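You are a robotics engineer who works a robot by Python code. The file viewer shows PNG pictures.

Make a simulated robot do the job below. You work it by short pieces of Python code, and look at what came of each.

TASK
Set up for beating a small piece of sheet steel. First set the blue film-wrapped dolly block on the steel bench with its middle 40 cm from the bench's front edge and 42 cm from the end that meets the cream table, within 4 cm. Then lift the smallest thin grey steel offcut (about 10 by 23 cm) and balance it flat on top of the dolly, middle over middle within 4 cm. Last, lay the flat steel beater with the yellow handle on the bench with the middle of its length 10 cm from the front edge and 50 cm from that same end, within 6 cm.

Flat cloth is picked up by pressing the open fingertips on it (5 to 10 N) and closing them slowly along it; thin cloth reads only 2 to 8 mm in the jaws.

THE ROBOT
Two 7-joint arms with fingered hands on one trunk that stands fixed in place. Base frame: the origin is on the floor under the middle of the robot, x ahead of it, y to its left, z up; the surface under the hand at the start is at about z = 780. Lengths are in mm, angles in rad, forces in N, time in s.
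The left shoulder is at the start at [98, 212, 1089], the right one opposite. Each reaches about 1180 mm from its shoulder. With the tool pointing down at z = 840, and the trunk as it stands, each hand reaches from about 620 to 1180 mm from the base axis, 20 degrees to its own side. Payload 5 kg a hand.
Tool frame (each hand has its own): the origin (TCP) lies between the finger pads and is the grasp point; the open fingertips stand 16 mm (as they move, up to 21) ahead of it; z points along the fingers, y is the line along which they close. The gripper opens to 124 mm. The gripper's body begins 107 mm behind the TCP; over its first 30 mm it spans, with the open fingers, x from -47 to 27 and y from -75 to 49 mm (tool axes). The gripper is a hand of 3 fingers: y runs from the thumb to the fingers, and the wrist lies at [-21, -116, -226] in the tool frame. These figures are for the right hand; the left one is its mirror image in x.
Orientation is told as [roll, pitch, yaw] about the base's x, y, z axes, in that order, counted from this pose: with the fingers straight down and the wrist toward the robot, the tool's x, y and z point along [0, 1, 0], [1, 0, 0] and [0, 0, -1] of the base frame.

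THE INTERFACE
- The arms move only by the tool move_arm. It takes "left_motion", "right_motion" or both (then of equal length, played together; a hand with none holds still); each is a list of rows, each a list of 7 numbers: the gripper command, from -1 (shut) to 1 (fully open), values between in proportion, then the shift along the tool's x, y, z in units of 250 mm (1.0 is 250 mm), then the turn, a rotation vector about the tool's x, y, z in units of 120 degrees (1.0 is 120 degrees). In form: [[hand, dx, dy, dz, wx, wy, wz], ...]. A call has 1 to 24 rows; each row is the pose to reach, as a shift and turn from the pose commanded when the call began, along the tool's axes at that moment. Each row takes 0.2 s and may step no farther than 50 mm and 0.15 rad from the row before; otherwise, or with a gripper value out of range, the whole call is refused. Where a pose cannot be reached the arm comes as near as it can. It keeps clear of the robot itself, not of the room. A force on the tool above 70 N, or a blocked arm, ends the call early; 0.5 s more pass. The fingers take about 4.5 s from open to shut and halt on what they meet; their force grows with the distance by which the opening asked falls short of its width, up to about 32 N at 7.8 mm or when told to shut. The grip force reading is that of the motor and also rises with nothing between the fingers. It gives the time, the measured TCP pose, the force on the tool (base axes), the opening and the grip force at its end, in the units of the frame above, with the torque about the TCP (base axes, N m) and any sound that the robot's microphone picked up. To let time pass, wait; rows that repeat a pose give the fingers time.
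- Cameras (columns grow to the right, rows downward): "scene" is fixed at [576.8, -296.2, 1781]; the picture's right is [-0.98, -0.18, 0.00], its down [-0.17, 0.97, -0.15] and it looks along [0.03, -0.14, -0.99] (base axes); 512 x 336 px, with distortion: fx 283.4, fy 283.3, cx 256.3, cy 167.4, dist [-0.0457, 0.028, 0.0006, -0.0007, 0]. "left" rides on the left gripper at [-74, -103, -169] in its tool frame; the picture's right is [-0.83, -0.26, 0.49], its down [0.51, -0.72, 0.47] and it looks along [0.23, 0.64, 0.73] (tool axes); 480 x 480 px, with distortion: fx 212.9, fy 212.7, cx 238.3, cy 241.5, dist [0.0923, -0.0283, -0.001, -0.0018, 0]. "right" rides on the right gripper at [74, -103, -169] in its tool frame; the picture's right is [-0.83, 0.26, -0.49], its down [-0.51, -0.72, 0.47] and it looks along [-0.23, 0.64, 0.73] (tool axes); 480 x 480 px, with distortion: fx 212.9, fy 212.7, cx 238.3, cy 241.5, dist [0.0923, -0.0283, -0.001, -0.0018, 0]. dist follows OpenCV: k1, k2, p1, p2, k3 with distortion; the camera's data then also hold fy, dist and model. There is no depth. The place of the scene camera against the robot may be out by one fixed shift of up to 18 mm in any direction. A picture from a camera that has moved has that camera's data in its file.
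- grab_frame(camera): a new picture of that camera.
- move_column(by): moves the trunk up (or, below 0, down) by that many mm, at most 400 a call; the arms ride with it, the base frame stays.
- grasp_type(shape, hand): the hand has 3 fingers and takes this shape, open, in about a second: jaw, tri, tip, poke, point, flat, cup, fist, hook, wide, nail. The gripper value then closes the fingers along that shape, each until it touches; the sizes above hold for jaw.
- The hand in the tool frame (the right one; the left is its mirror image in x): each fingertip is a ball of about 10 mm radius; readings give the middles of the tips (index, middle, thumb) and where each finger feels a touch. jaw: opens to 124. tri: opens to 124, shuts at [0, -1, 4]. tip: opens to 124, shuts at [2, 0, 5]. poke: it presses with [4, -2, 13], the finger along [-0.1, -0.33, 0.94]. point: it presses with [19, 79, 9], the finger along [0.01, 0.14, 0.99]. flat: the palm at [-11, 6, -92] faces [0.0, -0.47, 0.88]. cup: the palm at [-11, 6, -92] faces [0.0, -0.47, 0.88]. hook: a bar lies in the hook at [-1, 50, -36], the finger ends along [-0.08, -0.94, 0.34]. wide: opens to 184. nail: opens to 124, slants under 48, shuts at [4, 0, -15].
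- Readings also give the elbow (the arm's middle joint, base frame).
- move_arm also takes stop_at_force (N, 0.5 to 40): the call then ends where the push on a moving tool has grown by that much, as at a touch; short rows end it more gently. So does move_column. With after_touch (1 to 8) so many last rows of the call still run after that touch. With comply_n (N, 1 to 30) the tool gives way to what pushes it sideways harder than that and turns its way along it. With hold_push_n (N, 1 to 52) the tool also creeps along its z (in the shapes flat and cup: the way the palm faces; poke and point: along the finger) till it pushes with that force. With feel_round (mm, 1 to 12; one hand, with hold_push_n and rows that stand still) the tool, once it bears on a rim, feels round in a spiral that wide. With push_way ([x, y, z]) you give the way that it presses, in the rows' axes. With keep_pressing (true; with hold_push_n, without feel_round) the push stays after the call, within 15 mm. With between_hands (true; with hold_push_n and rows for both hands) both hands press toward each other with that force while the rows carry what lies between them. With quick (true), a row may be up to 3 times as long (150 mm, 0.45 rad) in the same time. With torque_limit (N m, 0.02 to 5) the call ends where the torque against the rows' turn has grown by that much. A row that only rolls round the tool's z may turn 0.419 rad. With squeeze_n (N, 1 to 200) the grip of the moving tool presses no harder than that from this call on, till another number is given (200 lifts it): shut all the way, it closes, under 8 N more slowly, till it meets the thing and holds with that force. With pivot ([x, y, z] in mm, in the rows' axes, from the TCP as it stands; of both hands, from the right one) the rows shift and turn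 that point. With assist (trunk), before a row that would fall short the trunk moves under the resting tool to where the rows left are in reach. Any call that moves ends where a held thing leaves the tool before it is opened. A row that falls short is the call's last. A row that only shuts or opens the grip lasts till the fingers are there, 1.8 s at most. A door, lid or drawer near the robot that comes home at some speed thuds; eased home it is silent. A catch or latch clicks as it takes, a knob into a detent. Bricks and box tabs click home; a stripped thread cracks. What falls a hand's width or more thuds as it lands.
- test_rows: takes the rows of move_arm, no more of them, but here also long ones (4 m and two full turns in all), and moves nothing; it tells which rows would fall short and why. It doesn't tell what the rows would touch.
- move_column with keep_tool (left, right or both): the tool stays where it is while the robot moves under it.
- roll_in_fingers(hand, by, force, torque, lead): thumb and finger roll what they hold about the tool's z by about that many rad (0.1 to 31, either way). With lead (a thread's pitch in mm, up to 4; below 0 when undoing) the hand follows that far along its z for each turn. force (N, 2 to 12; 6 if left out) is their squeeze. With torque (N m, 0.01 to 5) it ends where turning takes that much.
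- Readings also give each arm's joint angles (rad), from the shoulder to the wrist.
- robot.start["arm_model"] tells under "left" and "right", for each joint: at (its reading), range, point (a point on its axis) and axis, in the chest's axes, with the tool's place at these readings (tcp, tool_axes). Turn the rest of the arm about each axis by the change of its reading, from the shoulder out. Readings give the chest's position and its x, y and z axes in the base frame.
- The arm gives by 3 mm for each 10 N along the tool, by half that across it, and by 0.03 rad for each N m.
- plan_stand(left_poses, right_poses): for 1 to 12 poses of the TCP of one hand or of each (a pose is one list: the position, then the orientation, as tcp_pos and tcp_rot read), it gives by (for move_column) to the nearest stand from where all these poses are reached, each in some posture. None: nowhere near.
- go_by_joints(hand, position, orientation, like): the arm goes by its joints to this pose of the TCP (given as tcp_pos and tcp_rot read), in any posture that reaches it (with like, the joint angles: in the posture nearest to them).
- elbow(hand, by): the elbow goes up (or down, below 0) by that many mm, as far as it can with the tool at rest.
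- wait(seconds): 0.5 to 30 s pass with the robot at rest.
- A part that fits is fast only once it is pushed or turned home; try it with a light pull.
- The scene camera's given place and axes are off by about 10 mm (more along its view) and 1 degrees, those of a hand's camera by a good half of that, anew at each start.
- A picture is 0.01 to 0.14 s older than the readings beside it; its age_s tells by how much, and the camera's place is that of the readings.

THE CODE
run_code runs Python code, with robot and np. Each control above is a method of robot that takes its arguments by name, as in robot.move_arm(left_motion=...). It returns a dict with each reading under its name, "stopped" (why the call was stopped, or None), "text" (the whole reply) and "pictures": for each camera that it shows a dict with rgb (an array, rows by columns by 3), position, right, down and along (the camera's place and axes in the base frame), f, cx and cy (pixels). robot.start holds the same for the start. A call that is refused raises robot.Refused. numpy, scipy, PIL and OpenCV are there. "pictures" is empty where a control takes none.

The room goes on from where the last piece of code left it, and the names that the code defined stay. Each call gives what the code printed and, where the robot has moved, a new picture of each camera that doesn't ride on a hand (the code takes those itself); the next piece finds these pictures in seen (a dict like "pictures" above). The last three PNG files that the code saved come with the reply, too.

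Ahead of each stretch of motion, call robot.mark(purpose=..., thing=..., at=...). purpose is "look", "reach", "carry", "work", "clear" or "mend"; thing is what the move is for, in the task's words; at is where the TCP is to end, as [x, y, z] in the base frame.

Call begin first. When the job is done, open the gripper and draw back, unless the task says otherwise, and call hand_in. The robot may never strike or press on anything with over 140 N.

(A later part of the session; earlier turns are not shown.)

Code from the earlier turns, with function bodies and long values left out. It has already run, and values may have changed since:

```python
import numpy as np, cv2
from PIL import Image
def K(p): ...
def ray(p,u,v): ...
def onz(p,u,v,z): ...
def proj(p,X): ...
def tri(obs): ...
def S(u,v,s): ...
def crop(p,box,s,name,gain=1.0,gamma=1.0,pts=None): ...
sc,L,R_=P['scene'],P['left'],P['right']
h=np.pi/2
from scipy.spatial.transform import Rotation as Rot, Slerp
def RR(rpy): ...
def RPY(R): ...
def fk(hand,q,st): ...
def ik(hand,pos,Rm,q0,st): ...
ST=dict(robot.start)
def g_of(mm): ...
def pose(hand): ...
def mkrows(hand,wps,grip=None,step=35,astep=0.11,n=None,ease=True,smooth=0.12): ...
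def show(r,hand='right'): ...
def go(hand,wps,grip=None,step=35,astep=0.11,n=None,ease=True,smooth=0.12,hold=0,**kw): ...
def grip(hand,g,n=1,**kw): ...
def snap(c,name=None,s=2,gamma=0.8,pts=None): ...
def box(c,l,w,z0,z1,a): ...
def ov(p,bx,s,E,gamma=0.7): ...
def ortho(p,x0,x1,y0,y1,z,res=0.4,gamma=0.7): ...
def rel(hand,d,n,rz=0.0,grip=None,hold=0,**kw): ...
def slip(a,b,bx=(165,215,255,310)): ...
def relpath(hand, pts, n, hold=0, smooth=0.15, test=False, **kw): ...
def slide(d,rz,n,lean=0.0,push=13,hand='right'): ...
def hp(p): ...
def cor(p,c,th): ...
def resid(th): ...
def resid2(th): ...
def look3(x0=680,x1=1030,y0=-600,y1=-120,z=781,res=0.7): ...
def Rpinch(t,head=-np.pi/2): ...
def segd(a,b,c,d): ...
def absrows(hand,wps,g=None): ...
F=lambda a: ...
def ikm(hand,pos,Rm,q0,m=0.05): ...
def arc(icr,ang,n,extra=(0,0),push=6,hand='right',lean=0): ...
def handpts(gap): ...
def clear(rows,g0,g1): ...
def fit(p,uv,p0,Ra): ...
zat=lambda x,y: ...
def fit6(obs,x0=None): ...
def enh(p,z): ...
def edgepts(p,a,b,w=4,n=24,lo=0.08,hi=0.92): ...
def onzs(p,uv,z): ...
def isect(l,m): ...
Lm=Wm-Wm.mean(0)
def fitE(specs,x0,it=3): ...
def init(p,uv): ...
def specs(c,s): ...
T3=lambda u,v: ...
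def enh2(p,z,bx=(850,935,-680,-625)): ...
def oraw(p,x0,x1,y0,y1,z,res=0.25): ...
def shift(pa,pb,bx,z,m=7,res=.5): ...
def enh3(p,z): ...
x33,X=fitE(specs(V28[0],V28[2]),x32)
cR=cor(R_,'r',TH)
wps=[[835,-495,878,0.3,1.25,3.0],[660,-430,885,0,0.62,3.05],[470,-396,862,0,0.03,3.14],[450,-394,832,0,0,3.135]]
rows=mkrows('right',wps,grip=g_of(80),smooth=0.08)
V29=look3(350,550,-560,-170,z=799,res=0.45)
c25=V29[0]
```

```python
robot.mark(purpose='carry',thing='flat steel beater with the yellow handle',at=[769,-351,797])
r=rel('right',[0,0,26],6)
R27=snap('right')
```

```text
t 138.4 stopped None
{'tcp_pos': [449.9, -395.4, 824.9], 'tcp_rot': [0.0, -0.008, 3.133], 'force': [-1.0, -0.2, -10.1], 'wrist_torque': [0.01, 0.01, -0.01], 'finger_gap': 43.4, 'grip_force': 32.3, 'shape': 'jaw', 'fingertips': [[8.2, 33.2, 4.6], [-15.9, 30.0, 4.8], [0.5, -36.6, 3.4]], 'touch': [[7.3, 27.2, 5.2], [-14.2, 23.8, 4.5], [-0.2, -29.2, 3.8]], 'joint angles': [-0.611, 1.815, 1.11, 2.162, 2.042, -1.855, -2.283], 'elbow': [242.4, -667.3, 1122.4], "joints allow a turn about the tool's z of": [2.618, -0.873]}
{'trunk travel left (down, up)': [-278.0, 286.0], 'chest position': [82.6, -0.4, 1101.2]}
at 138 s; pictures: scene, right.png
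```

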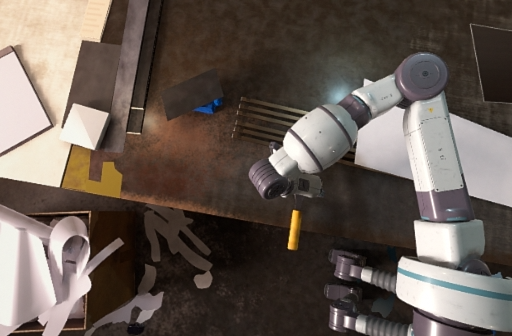

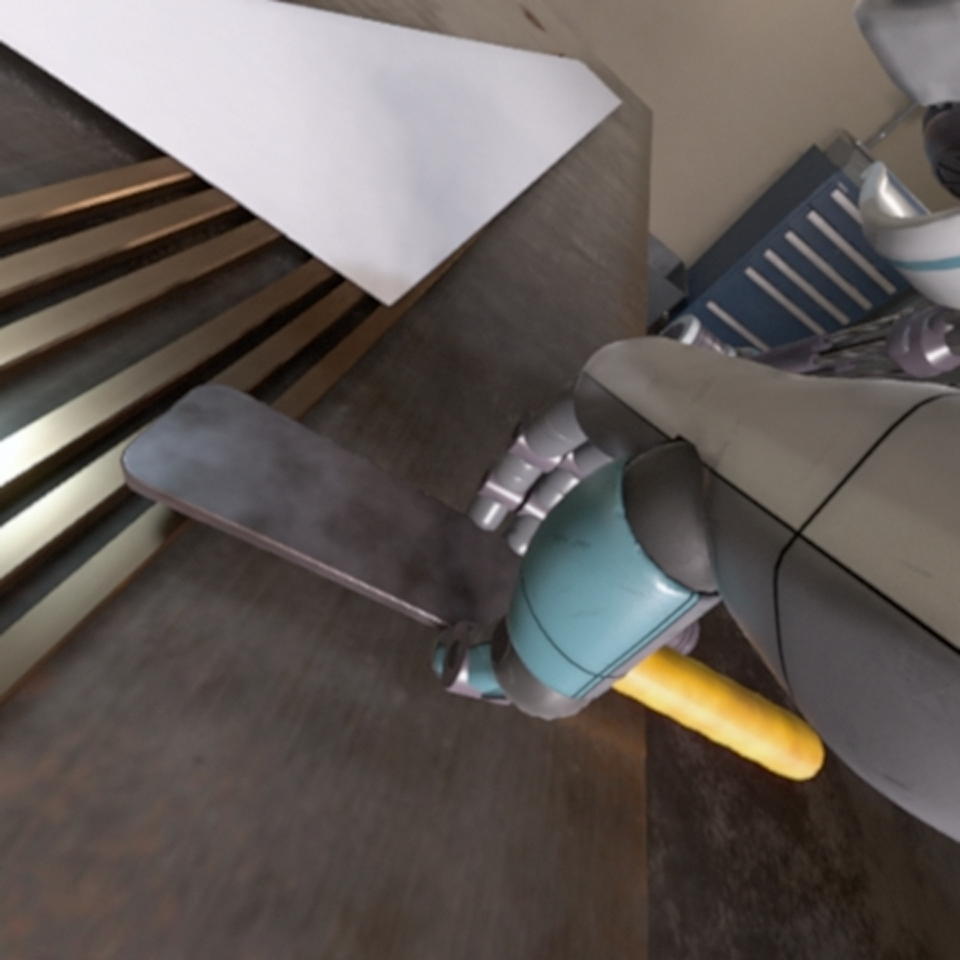

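```python
r=go('right',[[600,-372,830,0,0,2.4],[760,-350,826,-0.03,0,1.6],[767.5,-349.5,808,-0.03,0,h]],n=21,smooth=0.08)
if not r['stopped'] and ST['right_force'][2]<-7:
    r=rel('right',[0,0,-18],7,stop_at_force=8)
V30=look3(590,1010,-560,-220,z=793,res=0.84)
R28=snap('right')
```

```text
t 143.6 stopped None
{'tcp_pos': [767.6, -346.5, 810.4], 'tcp_rot': [-0.036, -0.002, 1.573], 'force': [-1.4, 0.3, -9.3], 'wrist_torque': [-0.02, 0.0, 0.01], 'finger_gap': 42.7, 'grip_force': 32.1, 'shape': 'jaw', 'fingertips': [[8.2, 34.5, 5.1], [-14.7, 31.1, 4.4], [0.5, -36.6, 3.4]], 'touch': [[7.8, 27.8, 5.0], [-12.7, 24.8, 5.3], [-0.4, -28.8, 4.0]], 'joint angles': [-0.709, 2.121, 1.117, 1.48, 2.368, -1.103, -1.405], 'elbow': [369.8, -601.6, 1136.5], "joints allow a turn about the tool's z of": [1.047, -2.094]}
{'trunk travel left (down, up)': [-278.0, 286.0], 'chest position': [83.1, -0.0, 1100.7]}
t 145.8 stopped stopped in row 7 (right hand): the force on the tool changed by as much as was asked; the commanded pose now lies on the row's line, as far along as the tool got
{'tcp_pos': [767.7, -348.7, 799.0], 'tcp_rot': [-0.036, -0.004, 1.573], 'force': [-1.9, -0.8, -6.2], 'wrist_torque': [0.04, -0.01, -0.03], 'finger_gap': 42.7, 'grip_force': 32.0, 'shape': 'jaw', 'fingertips': [[8.2, 34.5, 5.1], [-14.7, 31.1, 4.4], [0.5, -36.6, 3.4]], 'touch': [[8.0, 28.1, 5.1], [-13.7, 24.9, 4.5], [-0.2, -28.0, 4.6]], 'joint angles': [-0.726, 2.122, 1.114, 1.475, 2.372, -1.091, -1.421], 'elbow': [375.2, -605.2, 1130.9], "joints allow a turn about the tool's z of": [0.873, -2.094]}
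{'trunk travel left (down, up)': [-277.0, 286.0], 'chest position': [82.4, 1.0, 1099.9], 'stopped in row 7 (right hand)': "the force on the tool changed by as much as was asked; the commanded pose now lies on the row's line, as far along as the tool got"}
at 146 s; pictures: scene, a.png, right.png
```

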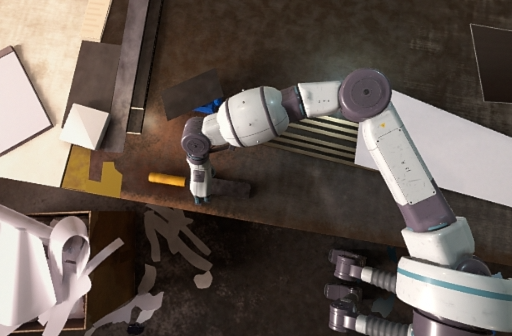

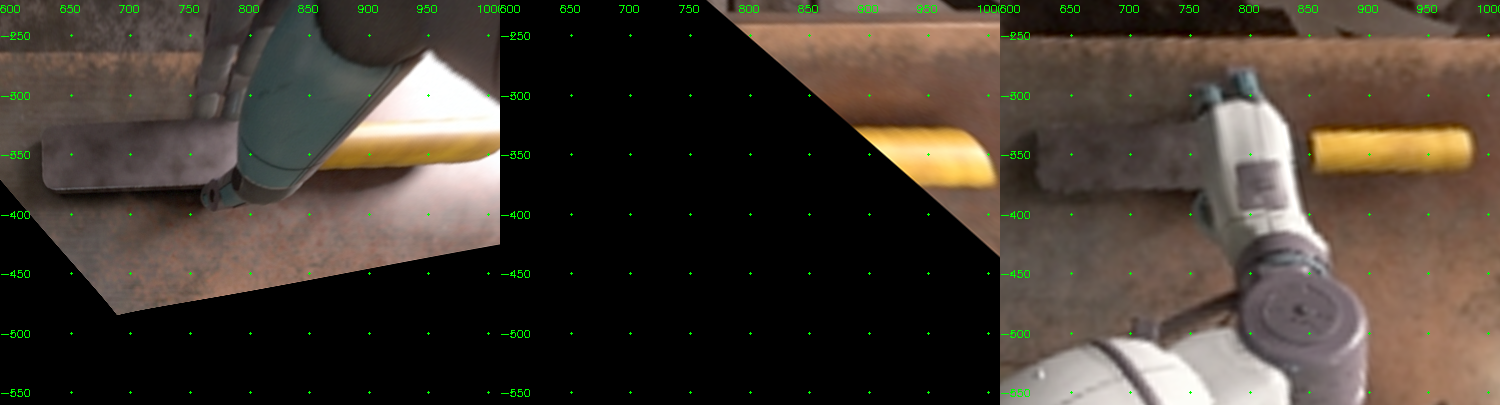

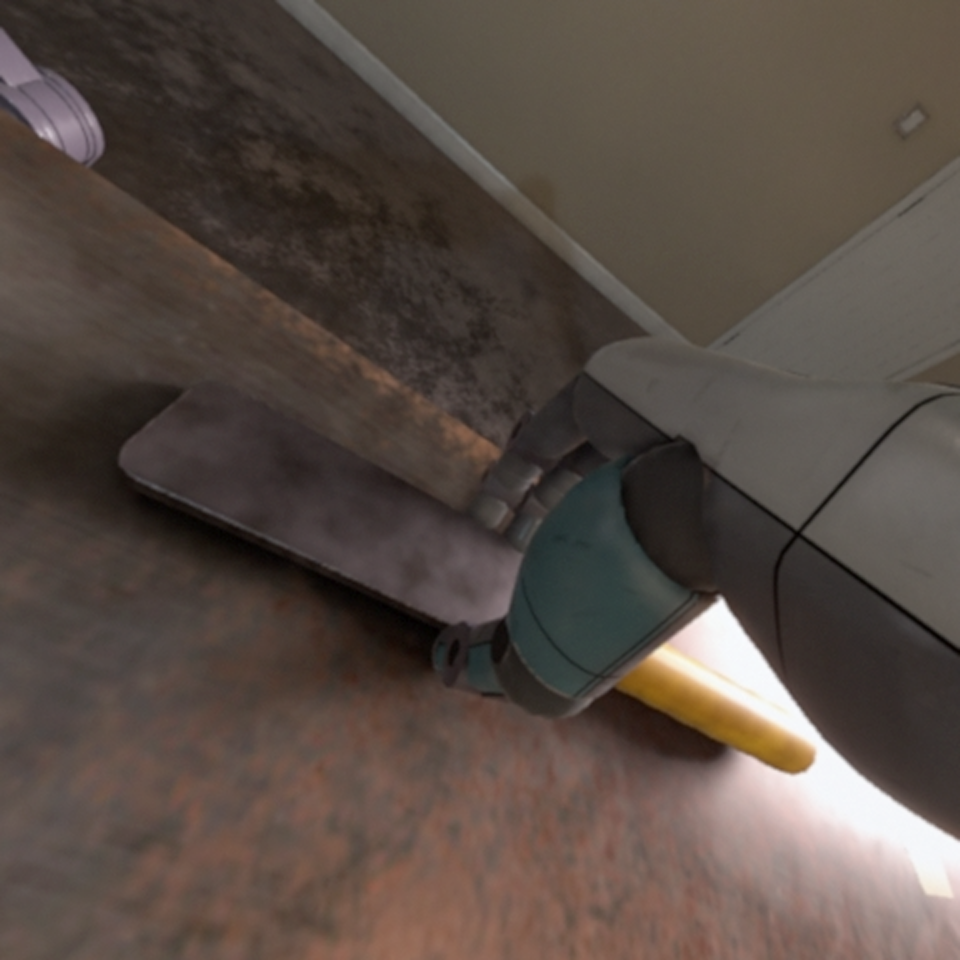

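```python
r=rel('right',[0,0,-3],2)
robot.mark(purpose='clear',thing='flat steel beater with the yellow handle',at=[620,-330,950])
r=grip('right',g_of(80),1)
r=go('right',[[767,-349,870,0,0,h],[620,-330,950,0,0,h]],grip=1.0)
VF=look3(590,1010,-790,-220,z=790,res=0.84)
SF=snap('scene',s=3)
```

```text
t 146.3 stopped None
{'tcp_pos': [767.6, -348.8, 798.7], 'tcp_rot': [-0.037, -0.006, 1.572], 'force': [-1.7, -0.4, -1.0], 'wrist_torque': [0.1, 0.03, 0.02], 'finger_gap': 43.3, 'grip_force': 31.8, 'shape': 'jaw', 'fingertips': [[8.2, 34.5, 5.1], [-14.7, 31.1, 4.4], [0.5, -36.6, 3.4]], 'touch': [[8.2, 27.4, 6.0], [-12.5, 25.4, 5.1], [-0.1, -28.5, 3.7]], 'joint angles': [-0.728, 2.121, 1.114, 1.475, 2.372, -1.089, -1.422], 'elbow': [372.7, -603.3, 1134.4], "joints allow a turn about the tool's z of": [0.873, -2.094]}
{'trunk travel left (down, up)': [-277.0, 286.0], 'chest position': [82.2, 1.1, 1100.0]}
t 149.3 stopped None
{'tcp_pos': [767.4, -349.0, 799.1], 'tcp_rot': [-0.037, -0.001, 1.572], 'force': [0.0, 0.4, -0.3], 'mean force': [0.08, 0.05, -1.22], 'wrist_torque': [-0.01, 0.02, 0.01], 'finger_gap': 80.6, 'grip_force': 0.1, 'shape': 'jaw', 'fingertips': [[8.6, 50.4, 5.0], [-14.7, 48.0, 4.8], [0.3, -50.9, 4.1]], 'joint angles': [-0.726, 2.122, 1.114, 1.475, 2.37, -1.091, -1.421], 'elbow': [371.7, -600.8, 1134.4], "joints allow a turn about the tool's z of": [0.873, -2.094]}
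{'trunk travel left (down, up)': [-277.0, 287.0], 'chest position': [82.1, 1.2, 1099.9]}
t 151.6 stopped None
{'tcp_pos': [618.8, -328.4, 943.7], 'tcp_rot': [0.004, 0.002, 1.569], 'force': [-0.4, -0.2, -0.5], 'wrist_torque': [0.04, 0.02, -0.01], 'finger_gap': 115.5, 'grip_force': 0.0, 'shape': 'jaw', 'fingertips': [[9.0, 71.3, 3.8], [-15.1, 71.8, 5.8], [-0.8, -72.8, 2.0]], 'joint angles': [-0.393, 1.869, 1.096, 1.895, 2.293, -1.234, -1.08], 'elbow': [253.3, -660.8, 1163.4], "joints allow a turn about the tool's z of": [3.84, -2.269]}
{'trunk travel left (down, up)': [-277.0, 287.0], 'chest position': [82.0, 1.2, 1099.9]}
at 152 s; pictures: scene, a.png, scene.png
```

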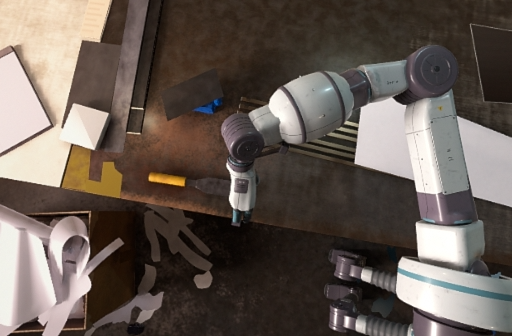

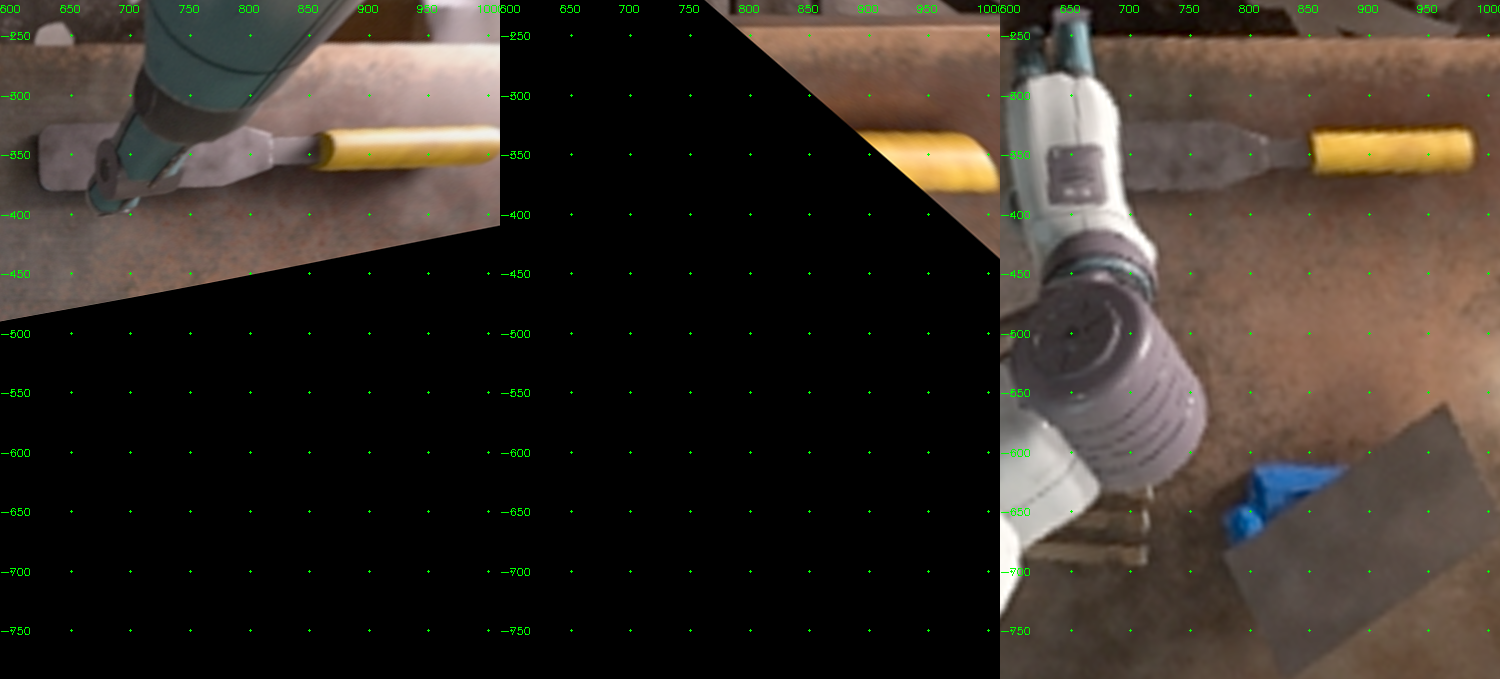

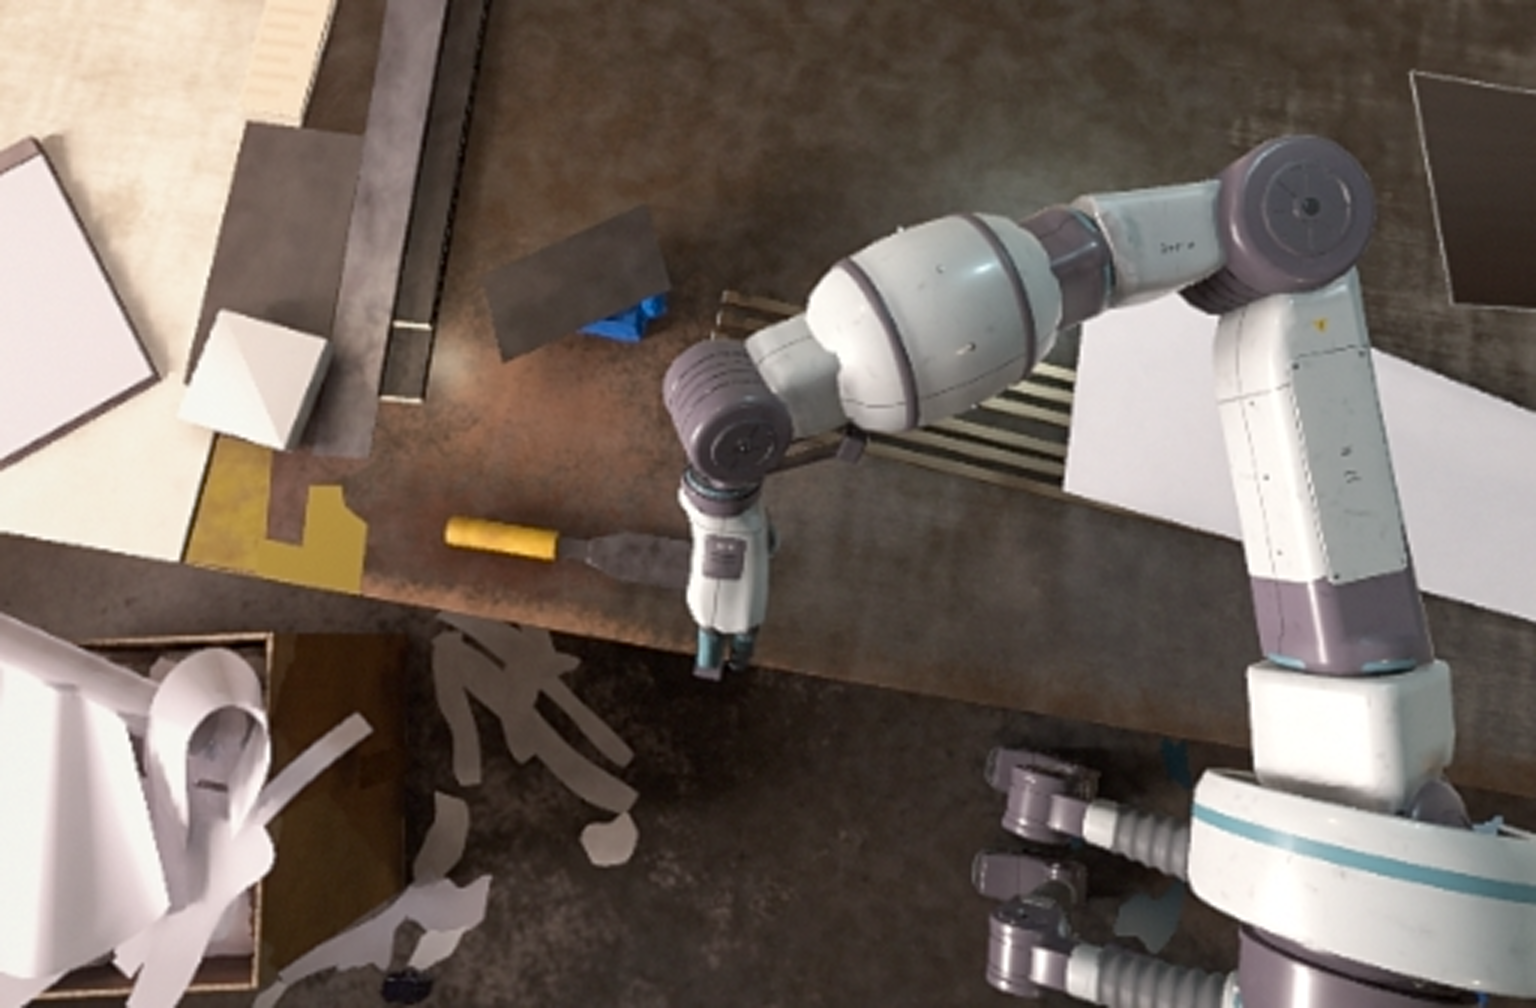

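```python
for bx in[(800,850,-775,-735),(920,970,-570,-525),(790,850,-640,-590)]:print(shift(V29[2],VF[2],bx,848))
Xs=Rot.from_rotvec(x33[:3]).apply(Lm)+x33[3:]
Image.fromarray(ov(VF[2],(145,55,240,135),8,[(Xs[i],Xs[(i+1)%4]) for i in range(4)]+box((865,-654),120,86,780,835,0))).save('a.png')
df=np.abs(VF[2]['rgb'].astype(int)-sc['rgb']).max(2);Image.fromarray(cv2.resize(np.clip(df*4,0,255).astype(np.uint8),None,fx=2,fy=2)).save('b.png')
```

```text
(np.float64(0.1), np.float64(0.2))
(np.float64(0.1), np.float64(-0.1))
(np.float64(-0.1), np.float64(0.1))
at 152 s; pictures: a.png, b.png
```

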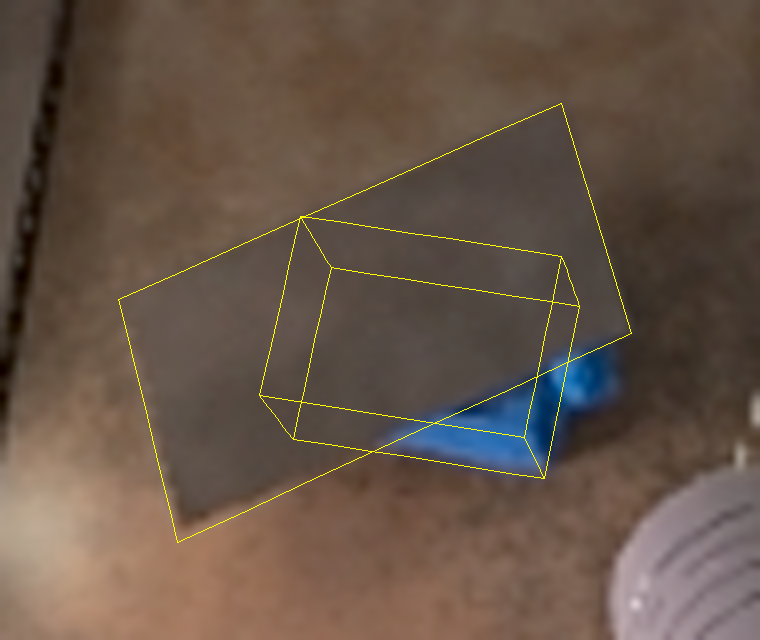

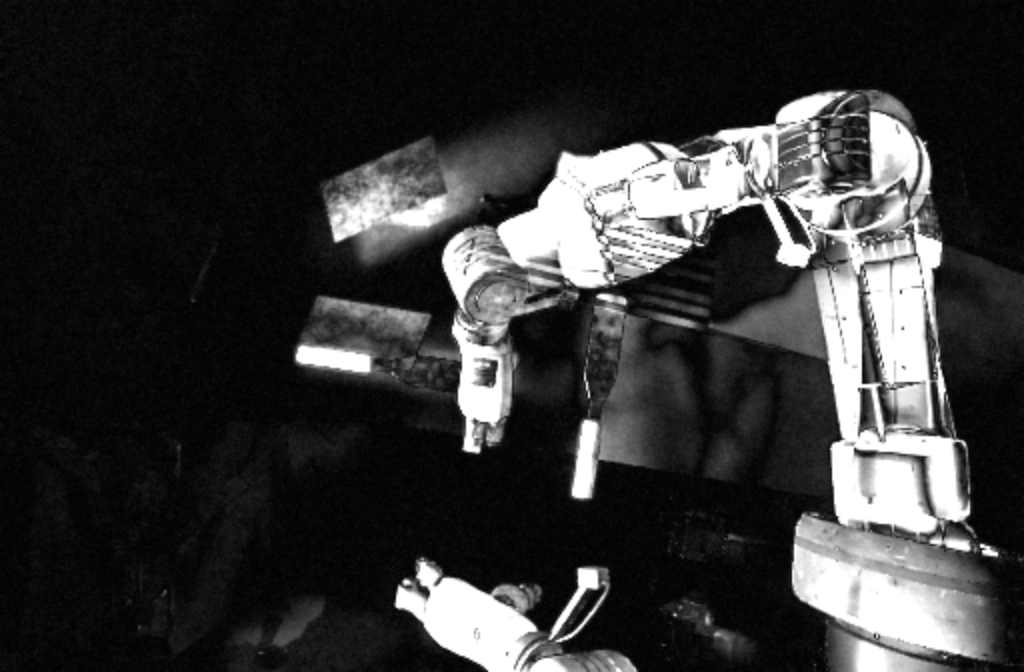

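Request:
hand_in()

```text
Handed in.
```

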